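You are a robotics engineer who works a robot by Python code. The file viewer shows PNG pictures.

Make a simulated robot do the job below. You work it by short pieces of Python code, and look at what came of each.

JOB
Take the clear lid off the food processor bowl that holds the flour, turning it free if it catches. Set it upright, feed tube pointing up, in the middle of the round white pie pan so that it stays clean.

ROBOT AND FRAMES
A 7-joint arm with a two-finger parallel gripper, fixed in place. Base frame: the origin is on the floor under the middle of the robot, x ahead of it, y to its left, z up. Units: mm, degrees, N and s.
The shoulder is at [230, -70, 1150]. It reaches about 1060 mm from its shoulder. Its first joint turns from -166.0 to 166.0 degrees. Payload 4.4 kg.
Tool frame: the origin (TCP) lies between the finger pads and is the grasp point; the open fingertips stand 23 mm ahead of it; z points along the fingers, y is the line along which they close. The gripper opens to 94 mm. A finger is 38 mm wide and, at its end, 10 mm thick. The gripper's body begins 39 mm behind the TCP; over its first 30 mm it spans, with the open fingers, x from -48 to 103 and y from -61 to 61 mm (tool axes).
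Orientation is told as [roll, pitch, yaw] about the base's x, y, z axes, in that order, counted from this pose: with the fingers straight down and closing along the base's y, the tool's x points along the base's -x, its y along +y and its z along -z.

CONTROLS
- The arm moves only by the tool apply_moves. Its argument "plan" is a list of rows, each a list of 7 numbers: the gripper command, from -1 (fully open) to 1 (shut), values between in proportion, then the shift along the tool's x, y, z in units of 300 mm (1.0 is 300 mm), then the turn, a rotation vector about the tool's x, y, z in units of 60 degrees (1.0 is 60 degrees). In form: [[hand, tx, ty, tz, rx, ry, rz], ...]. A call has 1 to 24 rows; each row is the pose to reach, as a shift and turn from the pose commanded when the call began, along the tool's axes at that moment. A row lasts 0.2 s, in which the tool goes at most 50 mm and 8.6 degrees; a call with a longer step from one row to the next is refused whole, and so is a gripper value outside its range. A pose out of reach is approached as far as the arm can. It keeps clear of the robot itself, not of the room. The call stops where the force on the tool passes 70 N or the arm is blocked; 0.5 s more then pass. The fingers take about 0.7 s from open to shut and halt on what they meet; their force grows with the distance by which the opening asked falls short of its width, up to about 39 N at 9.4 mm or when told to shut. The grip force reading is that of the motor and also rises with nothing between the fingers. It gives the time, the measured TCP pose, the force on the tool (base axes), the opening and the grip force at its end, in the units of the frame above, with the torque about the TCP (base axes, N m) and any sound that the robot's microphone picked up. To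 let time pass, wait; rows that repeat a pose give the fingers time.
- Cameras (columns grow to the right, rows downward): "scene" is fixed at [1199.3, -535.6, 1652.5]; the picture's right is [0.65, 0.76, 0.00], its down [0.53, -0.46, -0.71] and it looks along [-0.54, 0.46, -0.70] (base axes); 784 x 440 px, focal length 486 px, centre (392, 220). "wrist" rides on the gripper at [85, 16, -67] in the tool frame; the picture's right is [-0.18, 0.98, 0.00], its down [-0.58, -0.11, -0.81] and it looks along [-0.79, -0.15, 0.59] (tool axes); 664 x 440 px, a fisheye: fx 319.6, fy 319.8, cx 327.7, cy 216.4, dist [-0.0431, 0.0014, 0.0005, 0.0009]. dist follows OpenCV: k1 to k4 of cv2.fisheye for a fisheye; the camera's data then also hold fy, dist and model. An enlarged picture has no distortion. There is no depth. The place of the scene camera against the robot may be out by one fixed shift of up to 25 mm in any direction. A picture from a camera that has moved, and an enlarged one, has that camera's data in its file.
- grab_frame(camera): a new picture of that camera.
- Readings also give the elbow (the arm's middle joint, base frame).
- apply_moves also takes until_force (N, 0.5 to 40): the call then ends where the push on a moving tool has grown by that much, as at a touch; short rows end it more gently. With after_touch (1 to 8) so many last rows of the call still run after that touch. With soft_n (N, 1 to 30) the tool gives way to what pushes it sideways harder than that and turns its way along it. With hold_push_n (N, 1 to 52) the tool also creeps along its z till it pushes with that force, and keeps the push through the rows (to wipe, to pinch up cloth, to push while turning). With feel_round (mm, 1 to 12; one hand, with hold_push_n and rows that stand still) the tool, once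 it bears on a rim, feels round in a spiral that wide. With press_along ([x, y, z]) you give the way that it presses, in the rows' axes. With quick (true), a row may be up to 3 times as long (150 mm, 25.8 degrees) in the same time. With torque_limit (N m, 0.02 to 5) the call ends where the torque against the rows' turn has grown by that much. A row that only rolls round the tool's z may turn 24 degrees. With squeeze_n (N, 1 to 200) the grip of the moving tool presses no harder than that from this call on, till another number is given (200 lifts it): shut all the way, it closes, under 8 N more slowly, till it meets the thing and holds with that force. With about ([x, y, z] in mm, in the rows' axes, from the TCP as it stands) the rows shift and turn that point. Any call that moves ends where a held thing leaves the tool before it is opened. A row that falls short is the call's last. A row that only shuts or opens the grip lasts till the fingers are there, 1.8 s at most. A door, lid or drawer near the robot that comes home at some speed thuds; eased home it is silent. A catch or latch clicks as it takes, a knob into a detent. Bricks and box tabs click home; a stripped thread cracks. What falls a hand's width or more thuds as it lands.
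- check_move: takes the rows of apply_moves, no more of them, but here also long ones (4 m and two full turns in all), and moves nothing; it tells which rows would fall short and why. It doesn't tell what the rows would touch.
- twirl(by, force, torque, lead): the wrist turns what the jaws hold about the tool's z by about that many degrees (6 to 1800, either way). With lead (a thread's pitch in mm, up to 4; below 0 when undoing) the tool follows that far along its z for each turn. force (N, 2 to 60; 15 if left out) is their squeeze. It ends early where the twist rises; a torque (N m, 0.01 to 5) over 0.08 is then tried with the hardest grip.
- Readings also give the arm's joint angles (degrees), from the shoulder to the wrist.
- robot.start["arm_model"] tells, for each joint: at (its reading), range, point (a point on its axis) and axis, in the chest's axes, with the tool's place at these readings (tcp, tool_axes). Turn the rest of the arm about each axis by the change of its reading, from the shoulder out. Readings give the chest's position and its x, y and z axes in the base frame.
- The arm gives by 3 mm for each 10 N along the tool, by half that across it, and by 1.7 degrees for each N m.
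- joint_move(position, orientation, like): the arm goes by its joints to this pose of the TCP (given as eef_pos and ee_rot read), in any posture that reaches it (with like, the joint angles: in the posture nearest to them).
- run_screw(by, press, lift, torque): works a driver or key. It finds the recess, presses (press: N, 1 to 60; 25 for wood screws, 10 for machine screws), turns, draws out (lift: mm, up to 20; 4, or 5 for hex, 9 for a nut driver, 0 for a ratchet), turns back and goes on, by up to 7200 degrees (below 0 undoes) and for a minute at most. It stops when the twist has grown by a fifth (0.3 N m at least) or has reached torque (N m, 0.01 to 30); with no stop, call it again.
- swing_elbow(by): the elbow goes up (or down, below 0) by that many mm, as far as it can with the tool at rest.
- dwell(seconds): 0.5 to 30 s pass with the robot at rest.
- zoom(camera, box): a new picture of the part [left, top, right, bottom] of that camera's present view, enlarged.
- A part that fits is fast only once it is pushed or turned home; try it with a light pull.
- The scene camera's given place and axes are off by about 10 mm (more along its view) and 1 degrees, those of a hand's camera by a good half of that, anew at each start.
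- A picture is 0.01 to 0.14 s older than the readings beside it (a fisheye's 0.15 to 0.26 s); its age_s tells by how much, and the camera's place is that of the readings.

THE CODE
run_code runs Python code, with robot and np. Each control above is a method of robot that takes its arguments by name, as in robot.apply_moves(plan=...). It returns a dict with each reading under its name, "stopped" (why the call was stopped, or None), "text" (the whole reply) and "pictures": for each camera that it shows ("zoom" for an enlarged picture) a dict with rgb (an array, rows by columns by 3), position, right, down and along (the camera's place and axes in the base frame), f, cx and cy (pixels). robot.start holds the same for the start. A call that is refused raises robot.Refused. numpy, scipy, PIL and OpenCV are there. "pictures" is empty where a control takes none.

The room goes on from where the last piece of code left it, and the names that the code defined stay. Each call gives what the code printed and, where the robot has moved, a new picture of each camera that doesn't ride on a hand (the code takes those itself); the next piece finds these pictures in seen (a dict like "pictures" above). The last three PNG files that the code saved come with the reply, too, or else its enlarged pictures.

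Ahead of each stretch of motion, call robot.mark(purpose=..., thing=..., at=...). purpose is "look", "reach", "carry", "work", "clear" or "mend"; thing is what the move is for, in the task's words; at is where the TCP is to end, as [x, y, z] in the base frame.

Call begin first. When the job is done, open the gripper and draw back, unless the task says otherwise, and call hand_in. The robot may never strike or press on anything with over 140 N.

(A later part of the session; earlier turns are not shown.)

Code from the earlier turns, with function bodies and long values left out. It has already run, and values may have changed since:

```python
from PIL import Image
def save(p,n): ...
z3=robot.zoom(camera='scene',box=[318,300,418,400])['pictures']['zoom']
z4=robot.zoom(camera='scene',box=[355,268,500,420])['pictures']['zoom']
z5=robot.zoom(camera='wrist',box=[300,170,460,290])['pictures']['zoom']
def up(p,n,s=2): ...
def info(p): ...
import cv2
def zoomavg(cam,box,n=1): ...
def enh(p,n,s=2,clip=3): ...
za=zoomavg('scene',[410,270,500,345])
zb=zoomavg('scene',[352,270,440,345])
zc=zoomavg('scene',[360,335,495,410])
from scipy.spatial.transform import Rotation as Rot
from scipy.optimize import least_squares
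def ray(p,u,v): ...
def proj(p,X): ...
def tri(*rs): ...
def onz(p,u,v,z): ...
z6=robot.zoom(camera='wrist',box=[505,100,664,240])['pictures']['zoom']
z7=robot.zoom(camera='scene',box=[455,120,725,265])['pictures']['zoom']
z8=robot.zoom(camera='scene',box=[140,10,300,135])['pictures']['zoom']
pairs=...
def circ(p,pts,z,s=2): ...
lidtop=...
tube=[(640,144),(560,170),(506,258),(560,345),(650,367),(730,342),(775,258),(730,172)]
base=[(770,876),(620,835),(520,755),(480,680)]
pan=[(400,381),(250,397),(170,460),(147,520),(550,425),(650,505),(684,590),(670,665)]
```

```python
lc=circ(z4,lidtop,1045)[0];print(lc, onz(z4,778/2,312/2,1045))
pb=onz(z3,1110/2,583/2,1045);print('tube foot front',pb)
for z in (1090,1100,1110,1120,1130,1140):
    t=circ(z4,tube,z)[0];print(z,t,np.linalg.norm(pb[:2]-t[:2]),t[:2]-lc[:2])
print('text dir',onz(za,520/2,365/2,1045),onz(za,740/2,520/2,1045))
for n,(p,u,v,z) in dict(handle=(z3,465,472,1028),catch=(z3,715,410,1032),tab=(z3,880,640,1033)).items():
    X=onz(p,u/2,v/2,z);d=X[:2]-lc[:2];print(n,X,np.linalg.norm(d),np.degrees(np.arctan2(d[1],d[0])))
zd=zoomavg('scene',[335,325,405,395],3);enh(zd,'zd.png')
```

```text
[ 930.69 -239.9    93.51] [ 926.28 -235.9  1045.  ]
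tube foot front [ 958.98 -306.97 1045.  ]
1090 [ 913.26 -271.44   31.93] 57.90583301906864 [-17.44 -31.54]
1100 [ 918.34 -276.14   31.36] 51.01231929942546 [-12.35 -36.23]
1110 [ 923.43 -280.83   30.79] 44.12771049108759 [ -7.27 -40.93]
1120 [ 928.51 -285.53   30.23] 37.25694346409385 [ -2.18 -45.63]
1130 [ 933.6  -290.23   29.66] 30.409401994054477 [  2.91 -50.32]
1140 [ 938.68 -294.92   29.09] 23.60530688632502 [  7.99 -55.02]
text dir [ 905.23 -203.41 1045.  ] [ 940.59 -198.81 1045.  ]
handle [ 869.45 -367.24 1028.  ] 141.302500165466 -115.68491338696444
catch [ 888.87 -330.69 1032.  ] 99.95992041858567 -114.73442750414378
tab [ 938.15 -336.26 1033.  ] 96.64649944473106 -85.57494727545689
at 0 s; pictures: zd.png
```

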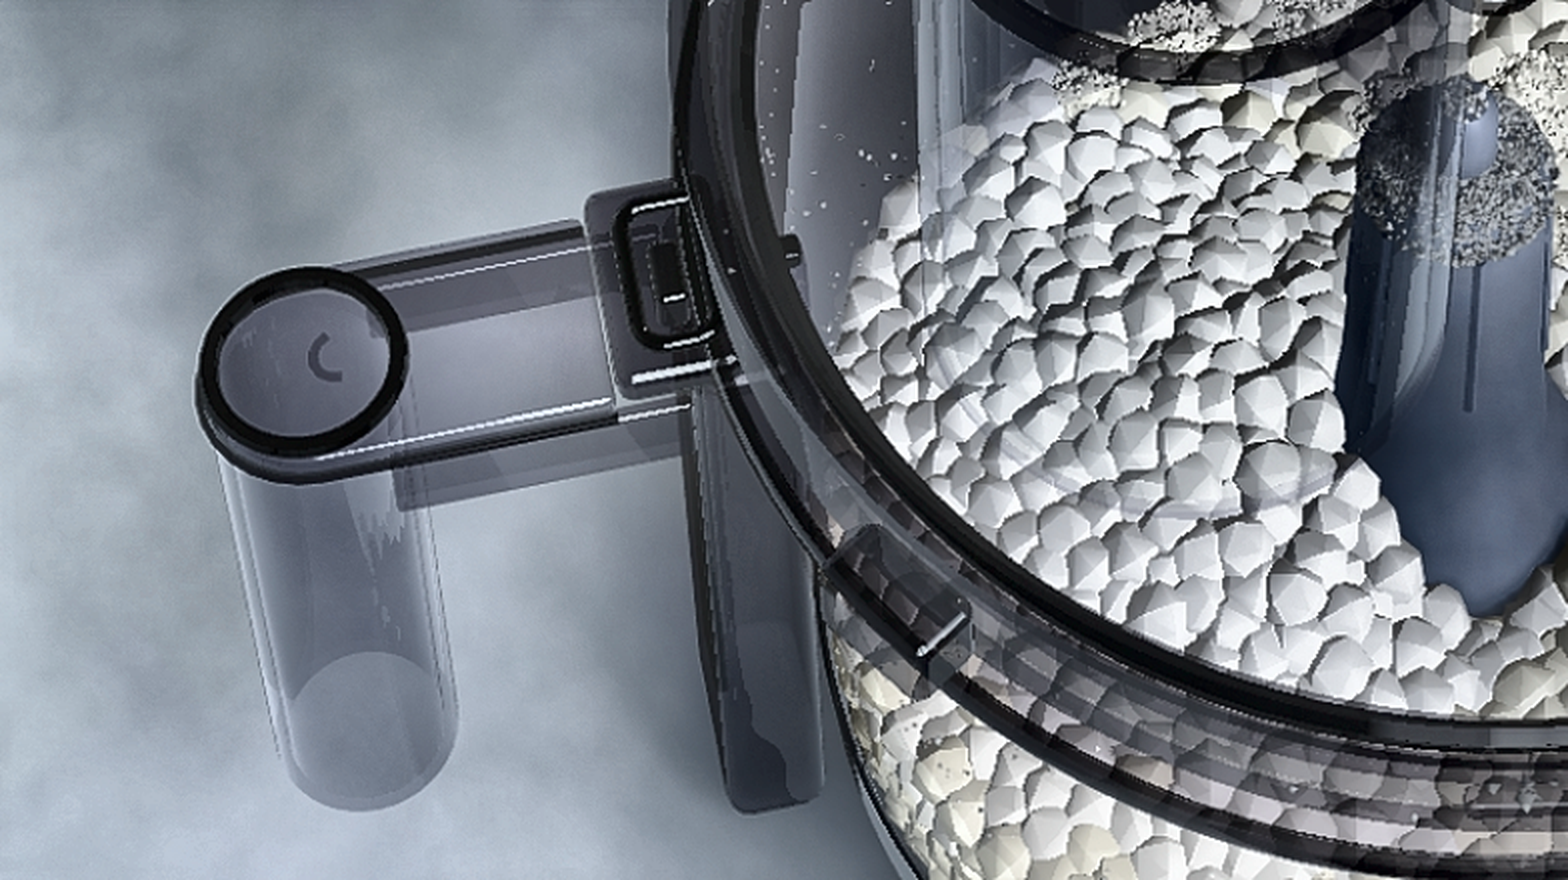

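```python
R0=np.diag([-1.,1,-1])
def Rof(rpy): return Rot.from_euler('xyz',rpy,degrees=True).as_matrix()@R0
cmd={'p':np.array(robot.start['eef_pos'],float),'R':Rof(robot.start['ee_rot']),'g':-1.0}
def row(p,R,g):
    t=cmd['R'].T@(np.array(p)-cmd['p'])/300
    r=Rot.from_matrix(cmd['R'].T@R).as_rotvec(degrees=True)/60
    return [float(g),*map(float,t),*map(float,r)]
def line(p,rpy,n,g=None,ease=True):
    R=Rof(rpy);rv=Rot.from_matrix(cmd['R'].T@R).as_rotvec();out=[]
    g=cmd['g'] if g is None else g
    for i in range(1,n+1):
        s=i/n
        if ease: s=0.5-0.5*np.cos(np.pi*s)
        out.append((cmd['p']+s*(np.array(p)-cmd['p']),cmd['R']@Rot.from_rotvec(rv*s).as_matrix(),g))
    return out
def run(poses,**kw):
    r=robot.apply_moves(plan=[row(*q) for q in poses],**kw)
    if r['stopped'] is None: cmd.update(p=np.array(poses[-1][0],float),R=poses[-1][1],g=poses[-1][2])
    else: cmd.update(p=np.array(r['eef_pos'],float),R=Rof(r['ee_rot']),g=poses[-1][2])
    print(r['text']);return r
print(robot.check_move(plan=[row([790,-291,1220],Rof([0,0,3]),-1),row([934,-290,1180],Rof([0,0,4]),-1),row([934,-290,1105],Rof([0,0,4]),-1),row([950,-287,1105],Rof([0,0,25]),-1),row([800,150,1200],Rof([0,0,4]),-1),row([800,150,990],Rof([0,0,4]),-1)])['text'])
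robot.mark(purpose='reach',thing='feed tube of the clear lid',at=[934,-290,1105])
r1=run(line([795,-291,1218],[0,0,3],11))
w1=robot.grab_frame(camera='wrist')['pictures']['wrist'];up(w1,'w1.png')
z9=zoomavg('wrist',[270,60,480,270]);up(z9,'z9.png');info(z9)
```

```text
every row is in reach
t: 3.3
eef_pos: [794.2, -290.5, 1219.1]
ee_rot: [0.1, 0.2, 2.7]
contact_force: [-0.6, -0.8, -0.4]
wrist_torque: [0.03, -0.01, 0.03]
opening: 94.1
finger_force: 0.1
joint angles: [25.8, 23.3, 5.9, 95.8, -2.6, 61.2, -21.9]
elbow: [430.5, -162.8, 1560.5]
joints allow a turn about the tool's z of: [250.0, -200.0]
chest position: [231.6, -0.3, 1148.9]
chest axes: [[1.0, 0.0, -0.0013], [0.0, 1.0, 0.0006], [0.0013, -0.0006, 1.0]]
{'position': array([ 707.7, -279.5, 1288.2]), 'right': array([0.14, 0.99, 0.  ]), 'down': array([ 0.59, -0.08,  0.8 ]), 'along': array([ 0.8 , -0.11, -0.59]), 'f': 844.5, 'cx': 170.3, 'cy': 506.5, 'age_s': 0.201, 'rgb': (664, 664, 3)}
at 3 s; pictures: scene, w1.png, z9.png
```

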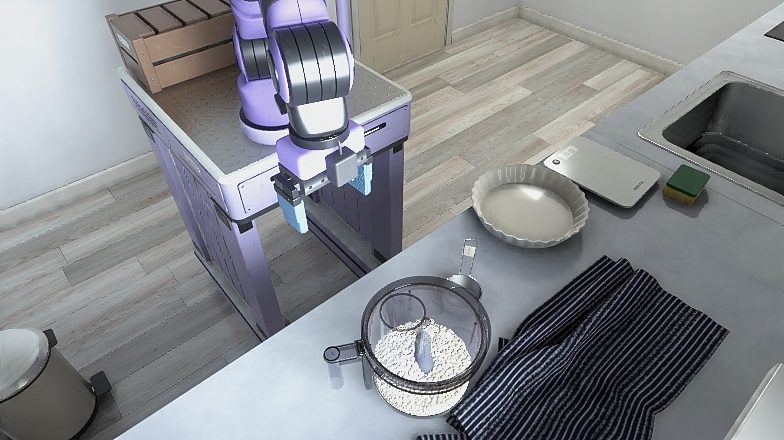

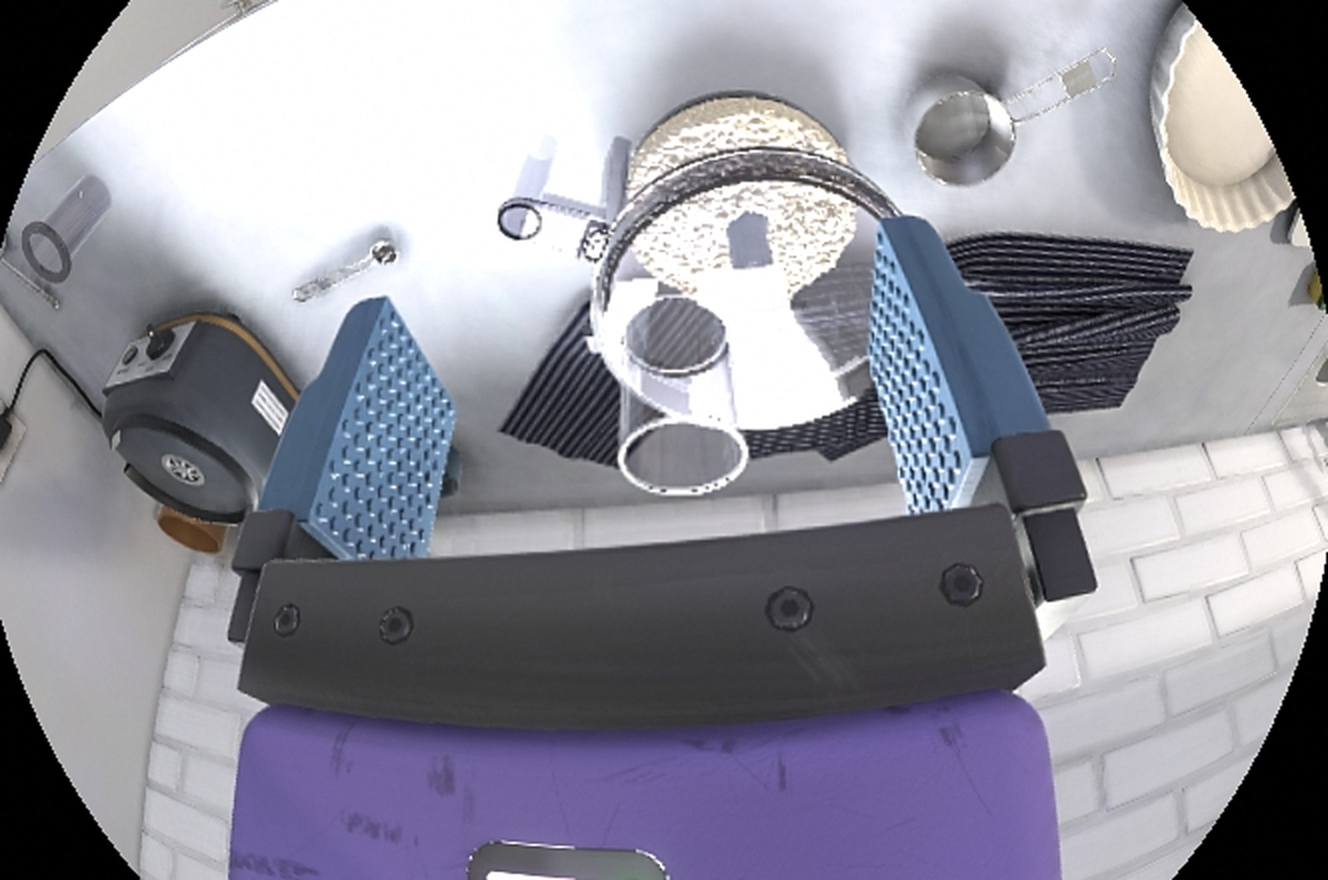

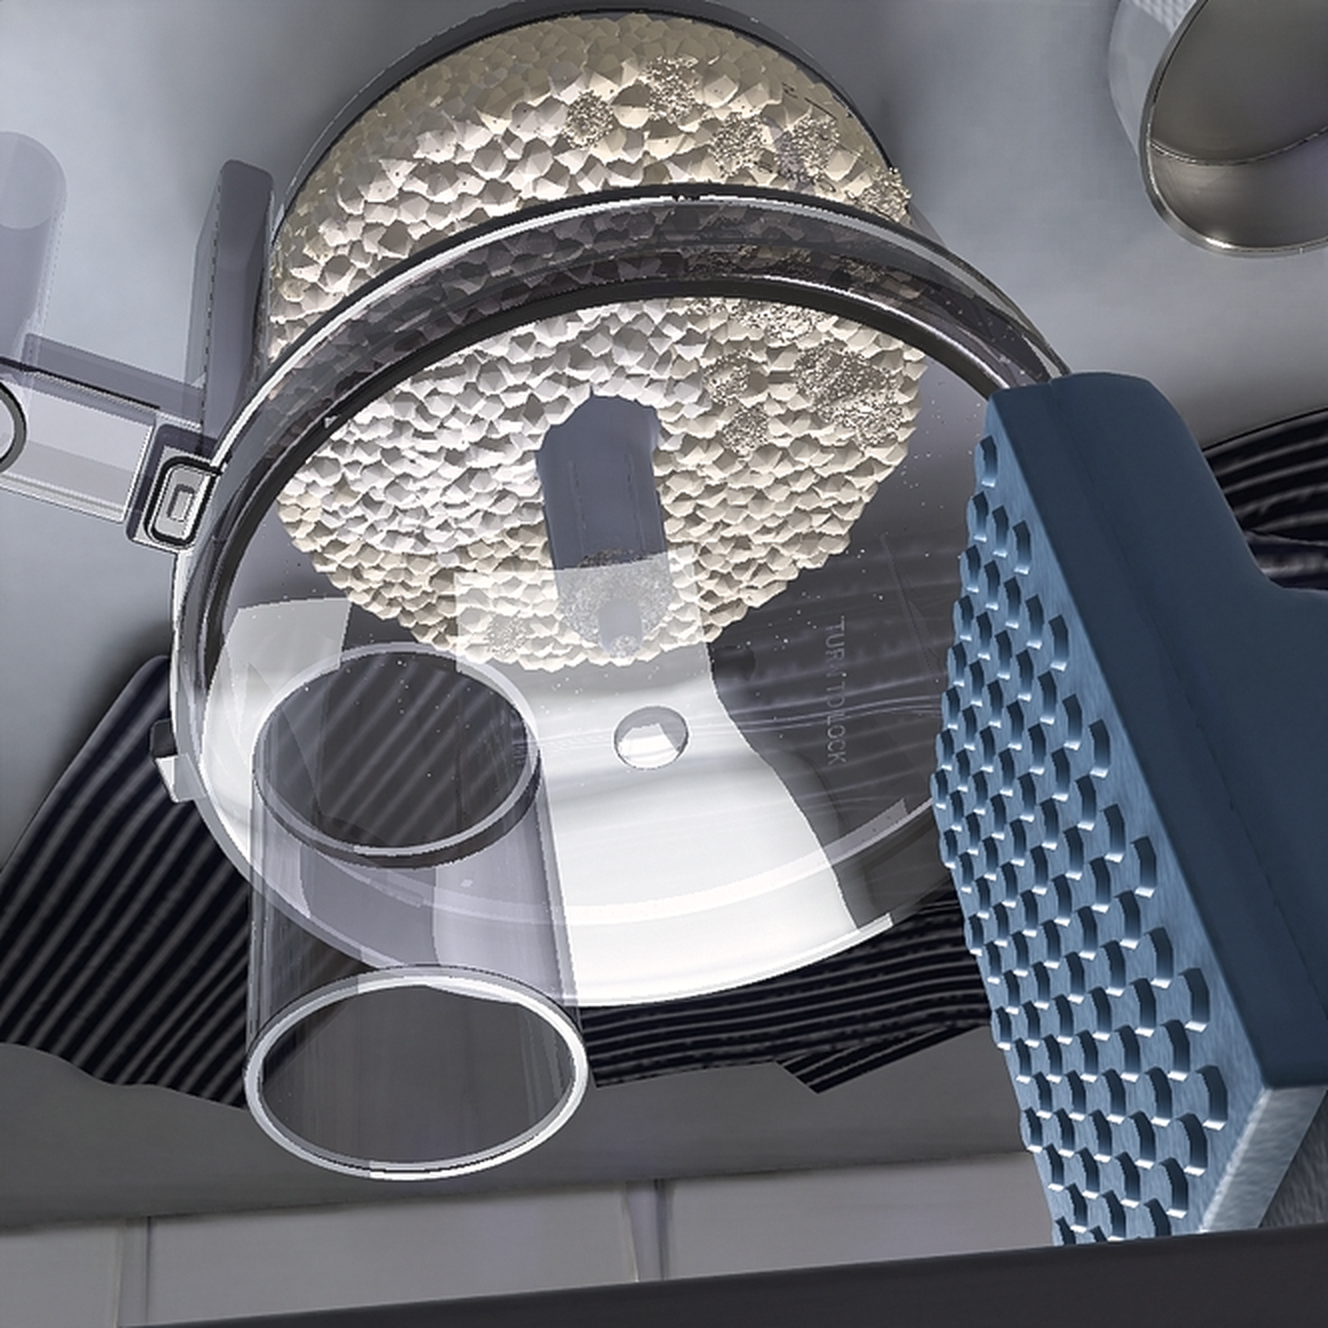

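```python
z10=zoomavg('scene',[255,130,395,245]);up(z10,'z10.png');info(z10)
z11=zoomavg('wrist',[150,40,500,300]);up(z11,'z11.png');info(z11)
z12=zoomavg('wrist',[450,10,580,110]);up(z12,'z12.png');info(z12)
```

```text
{'position': array([1199.3, -535.6, 1652.5]), 'right': array([0.65, 0.76, 0.  ]), 'down': array([ 0.53, -0.46, -0.71]), 'along': array([-0.54,  0.46, -0.7 ]), 'f': 1859.2, 'cx': 648.3, 'cy': 344.3, 'age_s': 0.049, 'rgb': (440, 784, 3)}
{'position': array([ 707.7, -279.5, 1288.2]), 'right': array([0.14, 0.99, 0.  ]), 'down': array([ 0.59, -0.08,  0.8 ]), 'along': array([ 0.8 , -0.11, -0.59]), 'f': 459.1, 'cx': 338.7, 'cy': 429.5, 'age_s': 0.201, 'rgb': (664, 664, 3)}
{'position': array([ 707.7, -279.5, 1288.2]), 'right': array([0.14, 0.99, 0.  ]), 'down': array([ 0.59, -0.08,  0.8 ]), 'along': array([ 0.8 , -0.11, -0.59]), 'f': 676.2, 'cx': -287.5, 'cy': 845.7, 'age_s': 0.201, 'rgb': (664, 664, 3)}
at 3 s; pictures: z10.png, z11.png, z12.png
```

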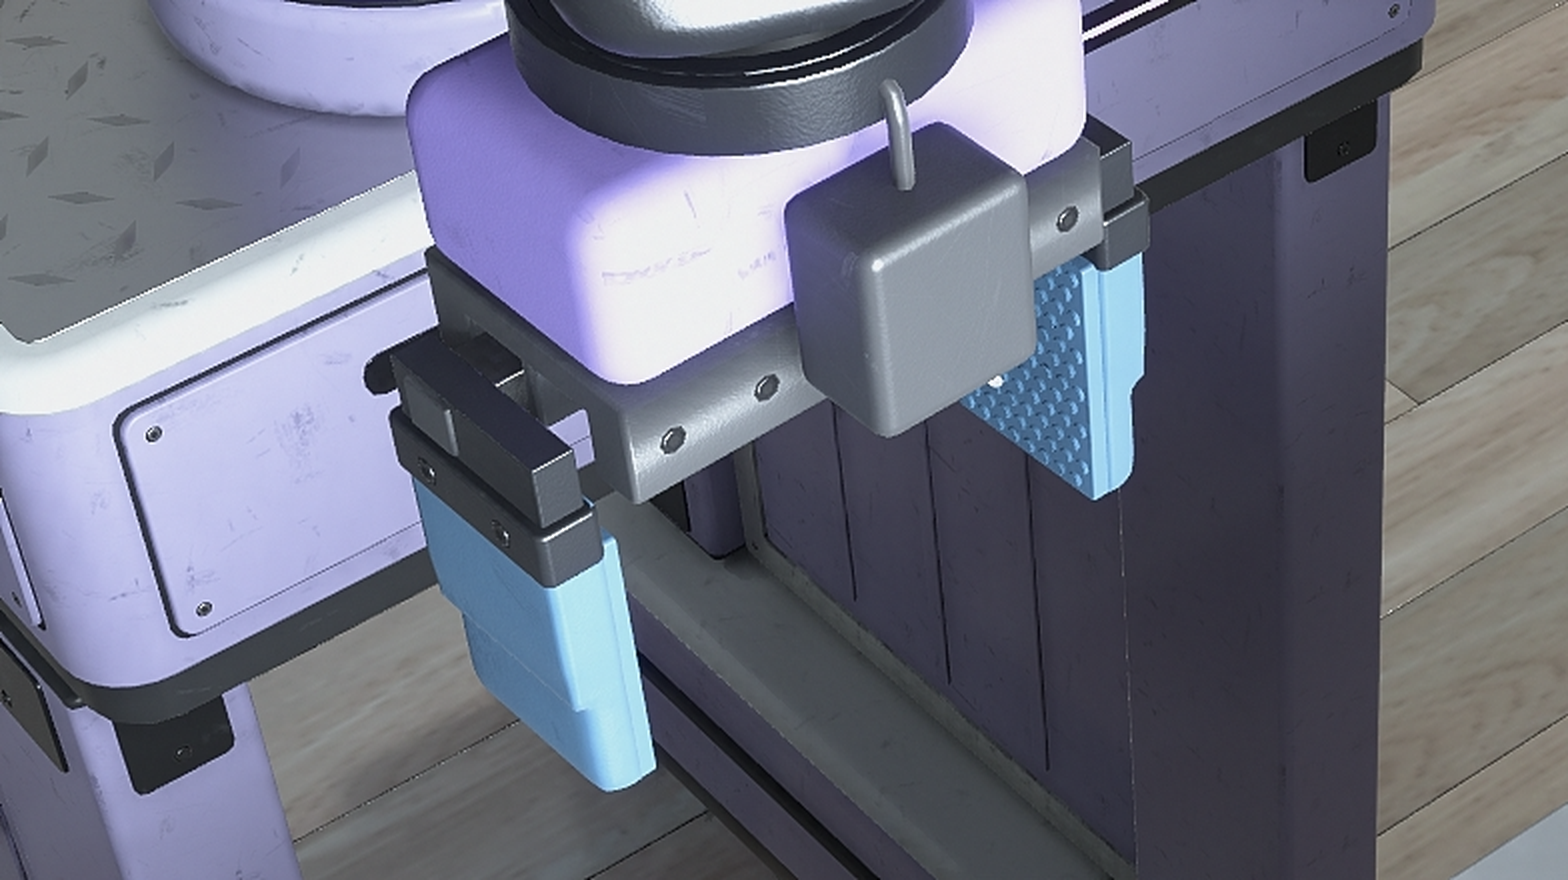

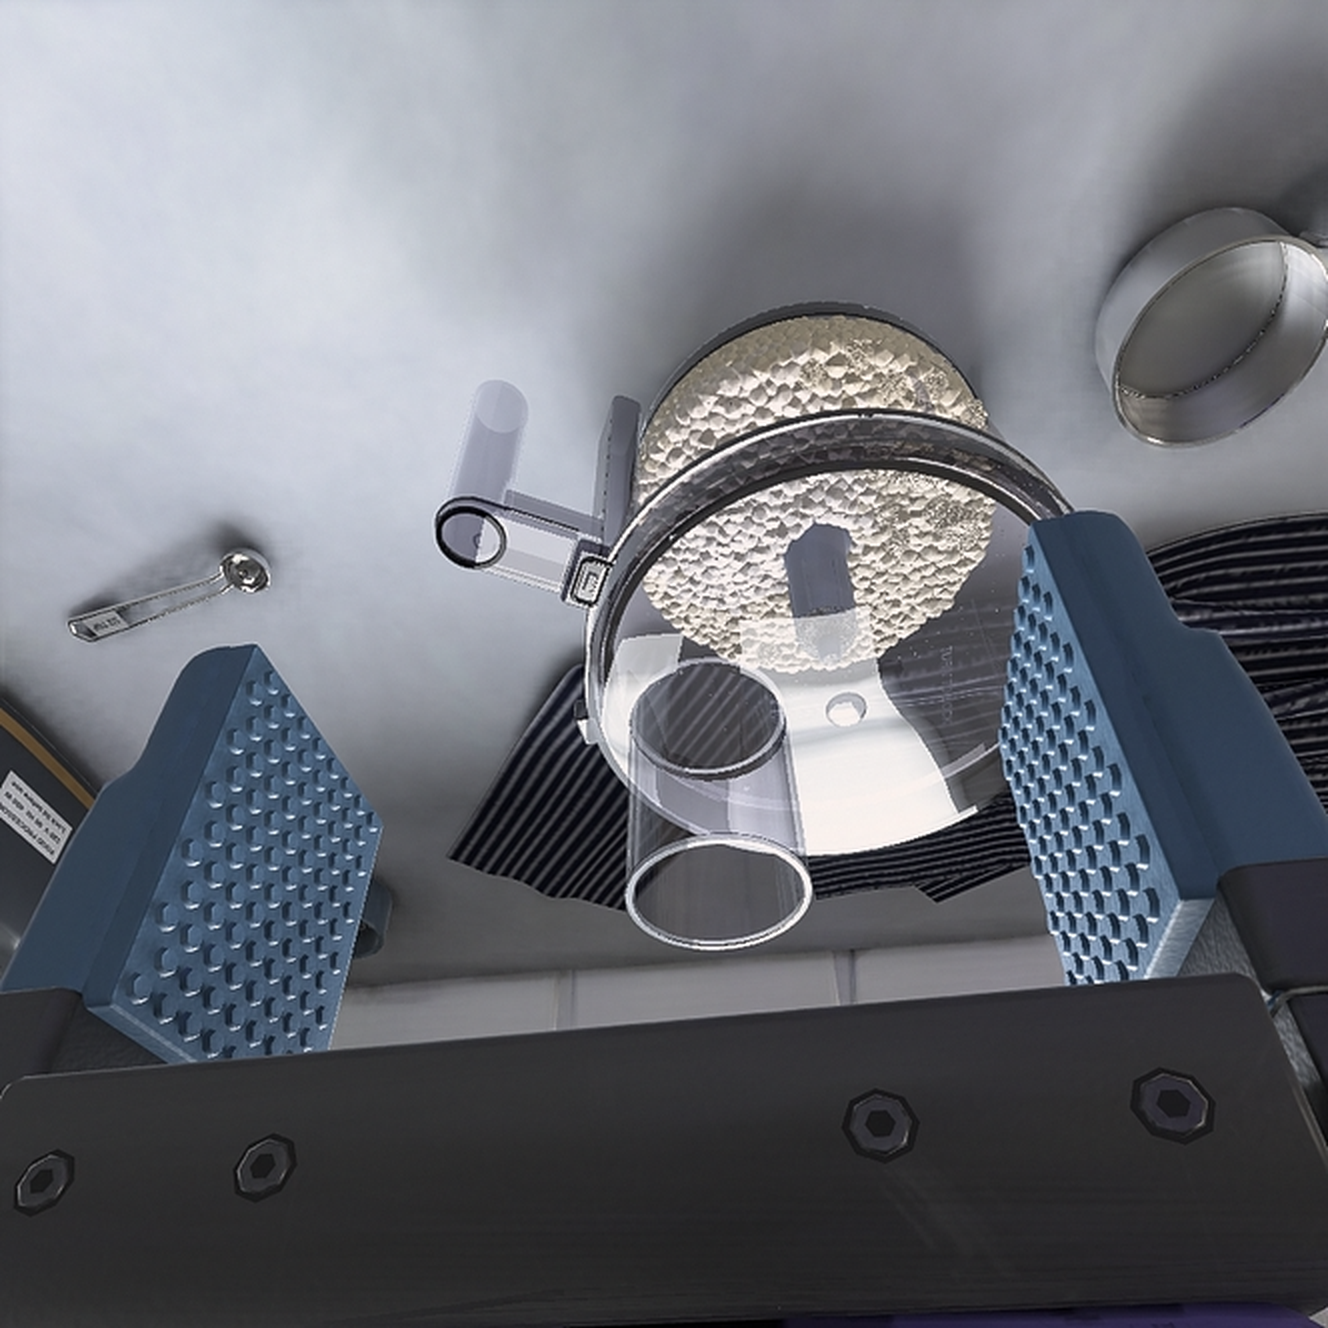

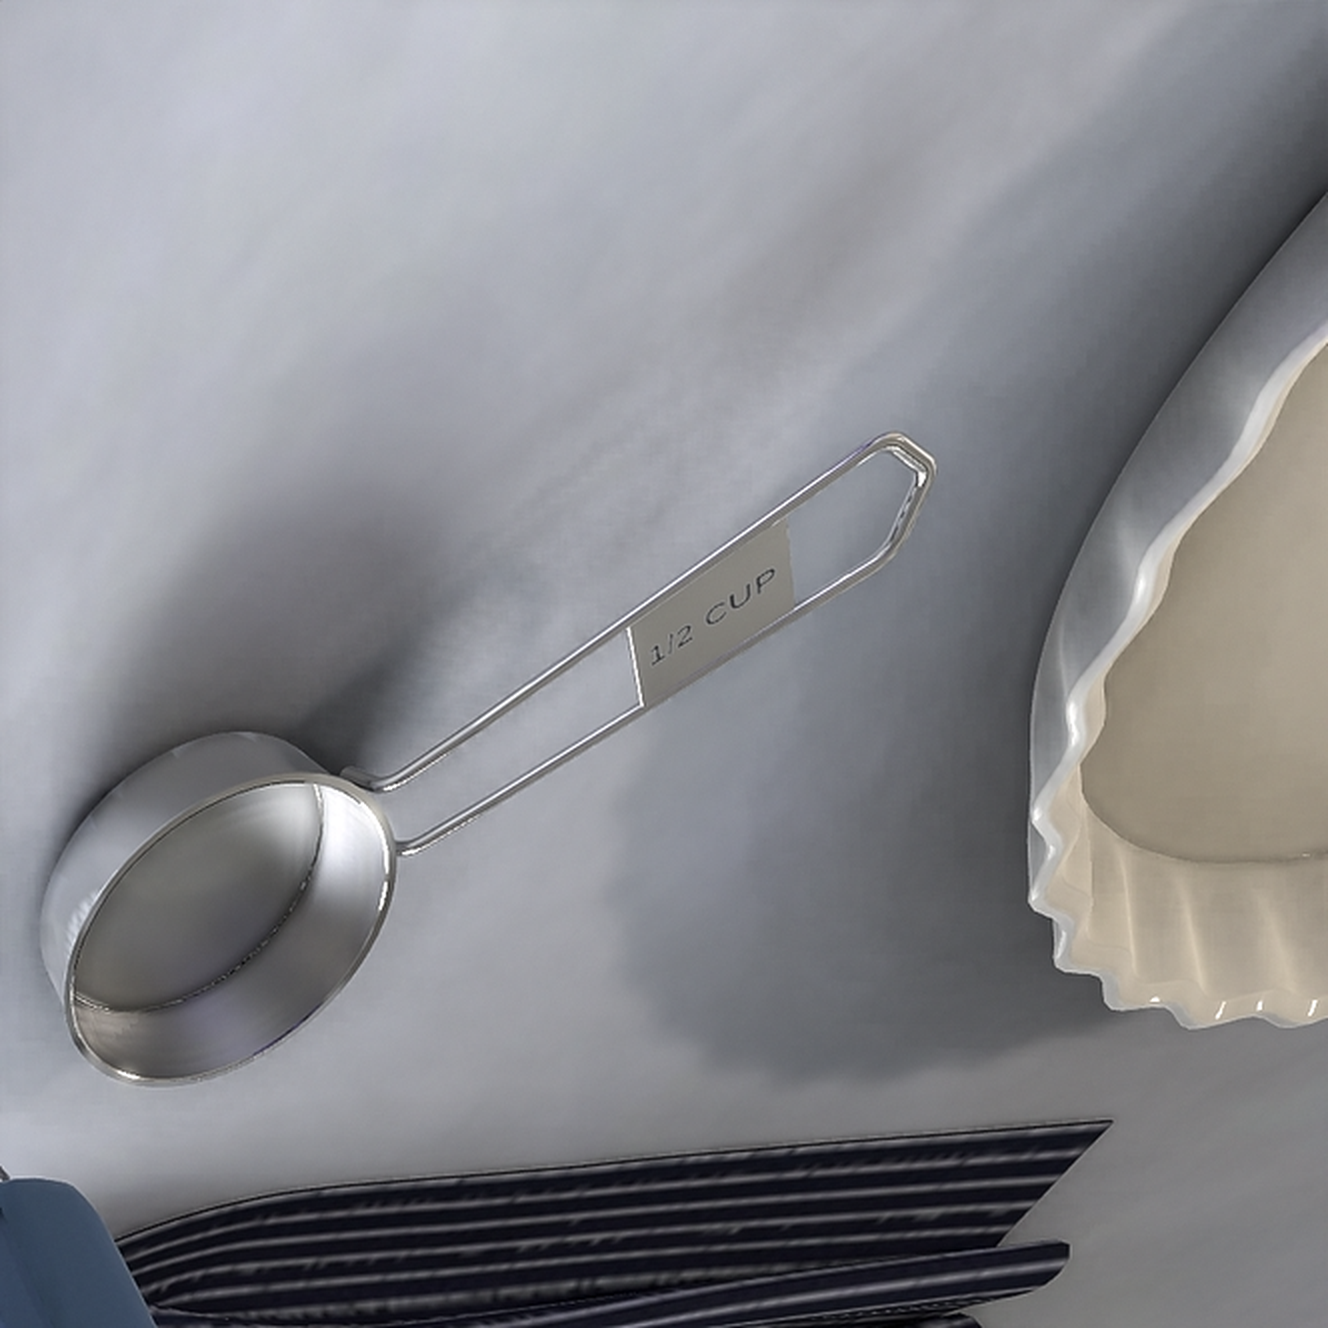

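```python
def iswrist(p): return abs(p['position'][2]-1652.5)>1
def corr(p,cal):
    d=cal[6:12] if iswrist(p) else cal[0:6]
    M=np.stack([p['right'],p['down'],p['along']],1)
    M2=M@Rot.from_rotvec(d[3:],degrees=True).as_matrix()
    q={k:v for k,v in p.items()};q.update(position=np.array(p['position'])+M@d[:3],right=M2[:,0],down=M2[:,1],along=M2[:,2]);return q
pose=lambda r:(np.array(r['eef_pos'],float),Rof(r['ee_rot']))
P0,P1=pose(robot.start),pose(r1)
fing=[(z11,P1,1,-47,(257,645)),(z11,P1,-1,-47,(383,826)),(z11,P1,1,47,(1030,521)),(z11,P1,-1,47,(1000,752)),
      (z8,P0,-1,-47,(609,785)),(z8,P0,-1,47,(993,636)),(z10,P1,-1,-47,(656,768)),(z10,P1,-1,47,(1094,500))]
pts={'htop':[(z3,(465,472)),(z5,(198,826)),(z11,(470,536))],'hbot':[(z3,(512,730)),(z5,(198,527)),(z11,(500,406))],
 'catch':[(zd,(668,272)),(z5,(373,868)),(z9,(181,502))],'cuptip':[(z7,(92,708)),(z6,(488,1161)),(z12,(930,468))],
 'label':[(z7,(85,780)),(z12,(714,615))],'towel':[(z7,(868,800)),(z12,(1112,1121))],'hole':[(za,(450,605)),(z9,(651,738))]}
for i,(a,b) in enumerate(pairs[:5]): pts['s%d'%i]=[(z7,a),(z6,b)]
circs={'tube':([934,-290,1130,30],[(zb,[(860,267),(589,495),(1137,505),(860,724)]),(z9,[(245,1078),(588,1065),(415,975),(415,1179)])]),
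 'base':([930,-238,915,86],[(z4,base),(z5,[(740,364),(600,385),(480,447),(880,395)]),(z11,[(830,301),(720,335),(660,400),(930,330)])]),
 'skirt':([930,-238,1025,95],[(zc,[(790,706),(500,655),(1100,635),(300,545)]),(z9,[(700,183),(500,220),(300,340),(900,215)]),(z5,[(800,706),(600,738),(1000,742)])]),
 'panfloor':([800,190,920,100],[(z7,pan),(z6,[(850,1042),(830,1085),(770,1135),(700,1169),(600,1192)]),(z12,[(1085,795),(1120,838),(1200,860),(1300,857)])])}
def bundle():
    pn=list(pts);cn=list(circs)
    x0=np.concatenate([np.zeros(12),[17,23]]+[tri(*[ray(p,u/2,v/2) for p,(u,v) in pts[k]])[0] for k in pn]+[circs[k][0] for k in cn])
    def res(x):
        cal=x[:12];cc={}
        def C(p):
            if id(p) not in cc: cc[id(p)]=corr(p,cal)
            return cc[id(p)]
        def ang(p,X,uv,s):
            q=C(p);o,d=ray(q,uv[0]/2,uv[1]/2);e=(X-o);L=np.linalg.norm(e);return np.cross(e,d)/(0.3+s*L)
        R=[cal/np.array([15,15,20,1,1,1,4,4,6,.6,.6,.6]),[(x[12]-18)/2,(x[13]-23)/.7]]
        for p,(t,Rm),sx,y,uv in fing: R.append(ang(p,t+Rm@np.array([sx*x[12],y,x[13]]),uv,.001))
        for i,k in enumerate(pn):
            for p,uv in pts[k]: R.append(ang(p,x[14+3*i:17+3*i],uv,.0015))
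        b=14+3*len(pn)
        for i,k in enumerate(cn):
            c=x[b+4*i:b+4*i+4]
            for p,uvs in circs[k][1]:
                for u,v in uvs: R.append([(np.linalg.norm(onz(C(p),u/2,v/2,c[2])[:2]-c[:2])-c[3])/(0.4+.002*np.linalg.norm(c[:3]-p['position']))])
        return np.concatenate(R)
    s=least_squares(res,x0,loss='soft_l1');x=s.x
    sd=np.sqrt(np.diag(np.linalg.pinv(s.jac.T@s.jac)))
    print('cal',x[:14],'rms',np.sqrt(np.mean(s.fun**2)),'max',np.abs(s.fun).max())
    out={}
    for i,k in enumerate(pn): out[k]=x[14+3*i:17+3*i];print(k,out[k],sd[14+3*i:17+3*i])
    b=14+3*len(pn)
    for i,k in enumerate(cn): out[k]=x[b+4*i:b+4*i+4];print(k,out[k],sd[b+4*i:b+4*i+4])
    return x[:12],out
cal,G=bundle()
```

```text
cal [ 7.92 18.31 16.34  0.29 -0.15  0.07  2.45 -0.3   1.19  0.31  0.78  0.05
 18.71 22.96] rms 0.3978872394728746 max 1.3065509243330307
htop [ 878.7  -365.33 1018.57] [1.15 1.31 2.11]
hbot [ 879.03 -364.74  933.3 ] [1.29 1.73 2.69]
catch [ 898.61 -328.55 1022.51] [1.2  1.25 2.13]
cuptip [812.39   2.08 948.83] [1.39 2.32 2.91]
label [832.39 -22.66 946.71] [1.38 3.03 3.85]
towel [992.15 195.7  915.51] [2.39 4.99 4.85]
hole [ 942.07 -244.78 1052.42] [1.39 1.14 2.04]
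s0 [763.81 345.64 931.7 ] [2.39 4.61 4.62]
s1 [750.22 369.28 931.31] [2.41 4.87 4.77]
s2 [746.55 428.17 931.56] [2.49 5.33 5.02]
s3 [769.78 428.86 933.29] [2.54 5.29 5.02]
s4 [772.59 373.18 929.8 ] [2.46 4.83 4.77]
tube [ 945.8  -293.09 1125.71   29.47] [1.3  0.87 1.47 0.54]
base [ 942.51 -244.86  913.65   77.07] [1.69 1.86 2.82 1.49]
skirt [ 941.92 -246.27 1020.03   90.62] [1.27 1.53 2.48 1.32]
panfloor [818.33 170.17 919.63  96.33] [1.73 3.58 3.92 0.94]
at 3 s; pictures: none, as the robot has not moved
```

```python
def bez(ctrl,rpy,n,g=None):
    from math import comb
    P=[cmd['p']]+[np.array(c,float) for c in ctrl];m=len(P)-1
    T=np.linspace(0,1,400);B=sum(comb(m,k)*(T**k*(1-T)**(m-k))[:,None]*P[k] for k in range(m+1))
    L=np.r_[0,np.cumsum(np.linalg.norm(np.diff(B,axis=0),axis=1))]
    rv=Rot.from_matrix(cmd['R'].T@Rof(rpy)).as_rotvec();out=[]
    for i in range(1,n+1):
        s=0.5-0.5*np.cos(np.pi*i/n)
        out.append((np.array([np.interp(s*L[-1],L,B[:,j]) for j in range(3)]),cmd['R']@Rot.from_rotvec(rv*s).as_matrix(),cmd['g'] if g is None else g))
    return out
robot.mark(purpose='reach',thing='feed tube of the clear lid',at=[946,-293,1101])
r2=run(bez([[946,-293.3,1205],[946.2,-293.3,1100.5]],[0,0,4.4],11))
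z13=zoomavg('wrist',[150,20,500,300]);up(z13,'z13.png')
z14=zoomavg('scene',[310,225,520,435]);up(z14,'z14.png')
```

```text
t: 5.9
eef_pos: [944.7, -293.8, 1102.3]
ee_rot: [0.0, 0.5, 4.2]
contact_force: [0.2, 0.6, 0.2]
wrist_torque: [0.0, 0.02, -0.03]
opening: 94.1
finger_force: 0.0
joint angles: [21.2, 46.2, 6.8, 72.7, -5.8, 61.6, -17.9]
elbow: [573.1, -197.2, 1442.4]
joints allow a turn about the tool's z of: [220.0, -180.0]
chest position: [232.7, -0.4, 1149.1]
chest axes: [[1.0, 0.0, -0.0016], [0.0, 1.0, 0.0007], [0.0016, -0.0007, 1.0]]
at 6 s; pictures: scene, z13.png, z14.png
```

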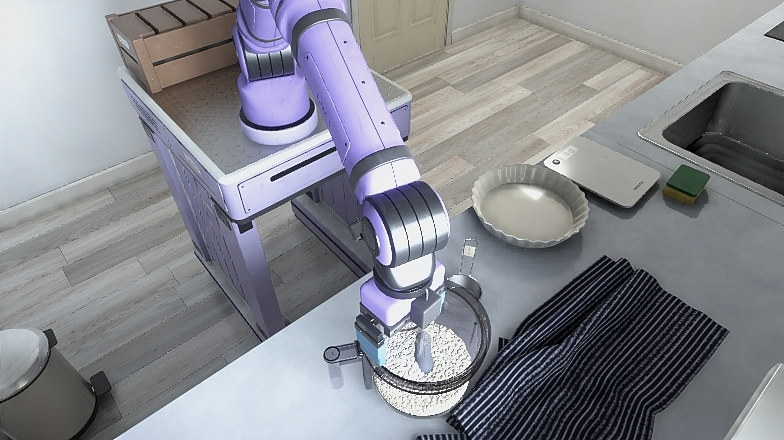

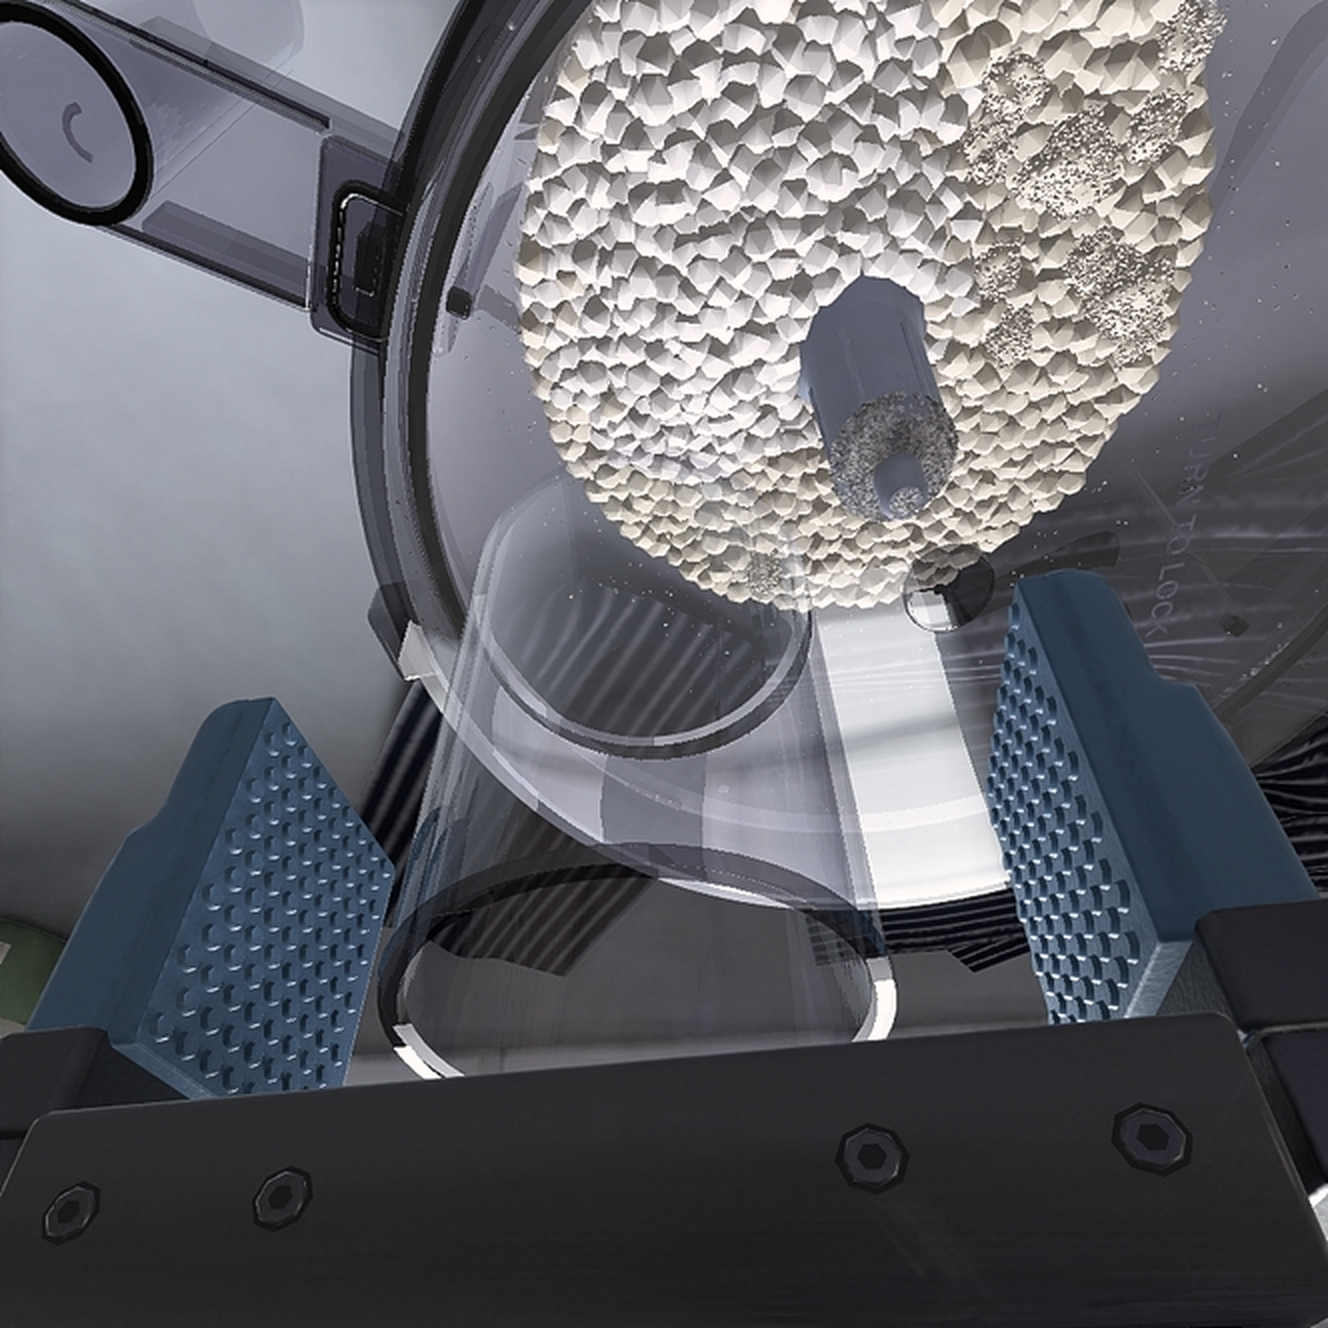

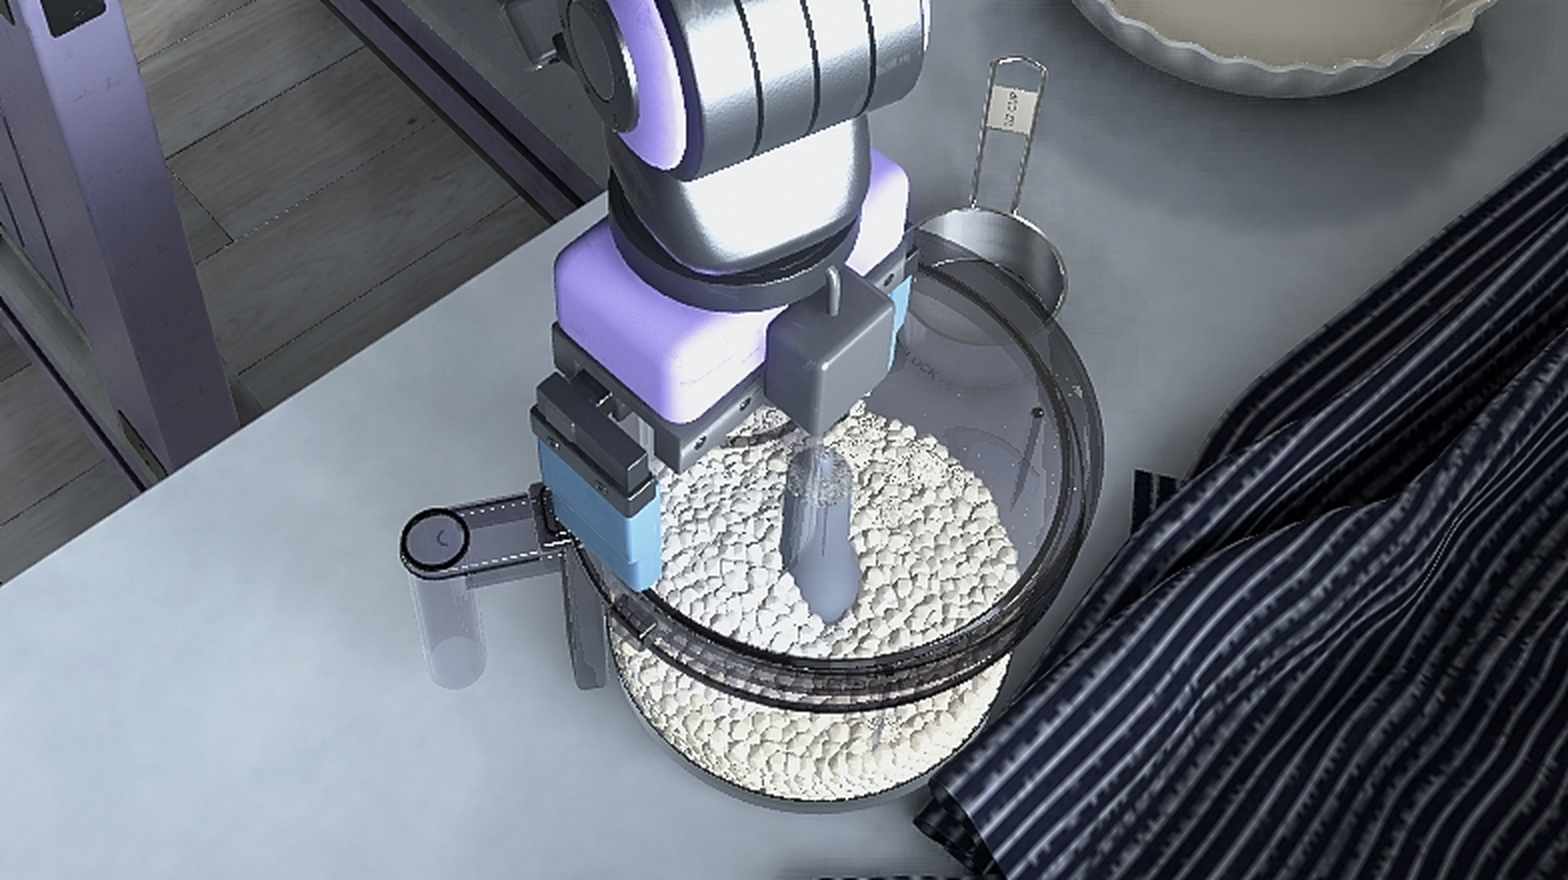

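```python
P2=pose(r2)
circs['tube'][1].append((z13,[(379,1000),(898,1000),(640,845),(480,875),(800,875)]))
pts['hole'].append((z13,(949,587)))
pts['catch'].append((z13,(368,262)))
cal,G=bundle()
print('tube in tool',P2[1].T@(G['tube'][:3]-P2[0]))
z15=zoomavg('wrist',[180,0,560,200],2);enh(z15,'z15.png',2,2);info(z15)
z16=zoomavg('wrist',[190,40,300,170],2);enh(z16,'z16.png',2,3);info(z16)
```

```text
cal [10.02 14.3   9.61 -0.22 -0.28  0.44  3.65  1.08  1.06  0.92  0.36 -0.2
 18.67 23.  ] rms 0.7266783911967378 max 5.020079539192098
htop [ 878.74 -367.99 1013.55] [1.17 1.1  2.18]
hbot [ 878.61 -368.07  926.53] [1.32 1.37 2.83]
catch [ 900.84 -331.06 1016.15] [1.12 0.89 2.36]
cuptip [812.32   3.04 941.24] [1.55 2.35 3.17]
label [832.54 -19.22 937.59] [1.39 2.96 4.17]
towel [995.37 202.11 903.22] [2.62 4.98 5.08]
hole [ 943.81 -246.78 1047.23] [1.35 0.9  2.13]
s0 [766.08 349.89 921.  ] [2.5  4.43 4.37]
s1 [752.45 373.82 920.57] [2.51 4.69 4.48]
s2 [748.95 433.28 920.44] [2.6  5.2  4.69]
s3 [772.42 433.93 922.  ] [2.67 5.16 4.69]
s4 [775.03 377.72 918.8 ] [2.58 4.66 4.5 ]
tube [ 946.2  -293.69 1120.57   29.27] [1.25 0.58 1.2  0.49]
base [ 943.37 -246.42  906.74   78.8 ] [1.76 1.5  2.84 1.56]
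skirt [ 943.3  -247.09 1013.75   91.39] [1.31 1.44 2.46 1.37]
panfloor [819.31 173.82 908.43  96.77] [1.77 3.47 4.12 1.15]
tube in tool [ -1.35  -0.   -18.28]
{'position': array([ 859.6, -284.6, 1169.3]), 'right': array([ 0.11,  0.99, -0.  ]), 'down': array([ 0.59, -0.07,  0.8 ]), 'along': array([ 0.8 , -0.09, -0.6 ]), 'f': 354.1, 'cx': 224.6, 'cy': 545.4, 'age_s': 0.21, 'rgb': (664, 664, 3)}
{'position': array([ 859.6, -284.6, 1169.3]), 'right': array([ 0.11,  0.99, -0.  ]), 'down': array([ 0.59, -0.07,  0.8 ]), 'along': array([ 0.8 , -0.09, -0.6 ]), 'f': 1234.4, 'cx': 715.9, 'cy': 844.7, 'age_s': 0.21, 'rgb': (664, 664, 3)}
at 6 s; pictures: z15.png, z16.png
```

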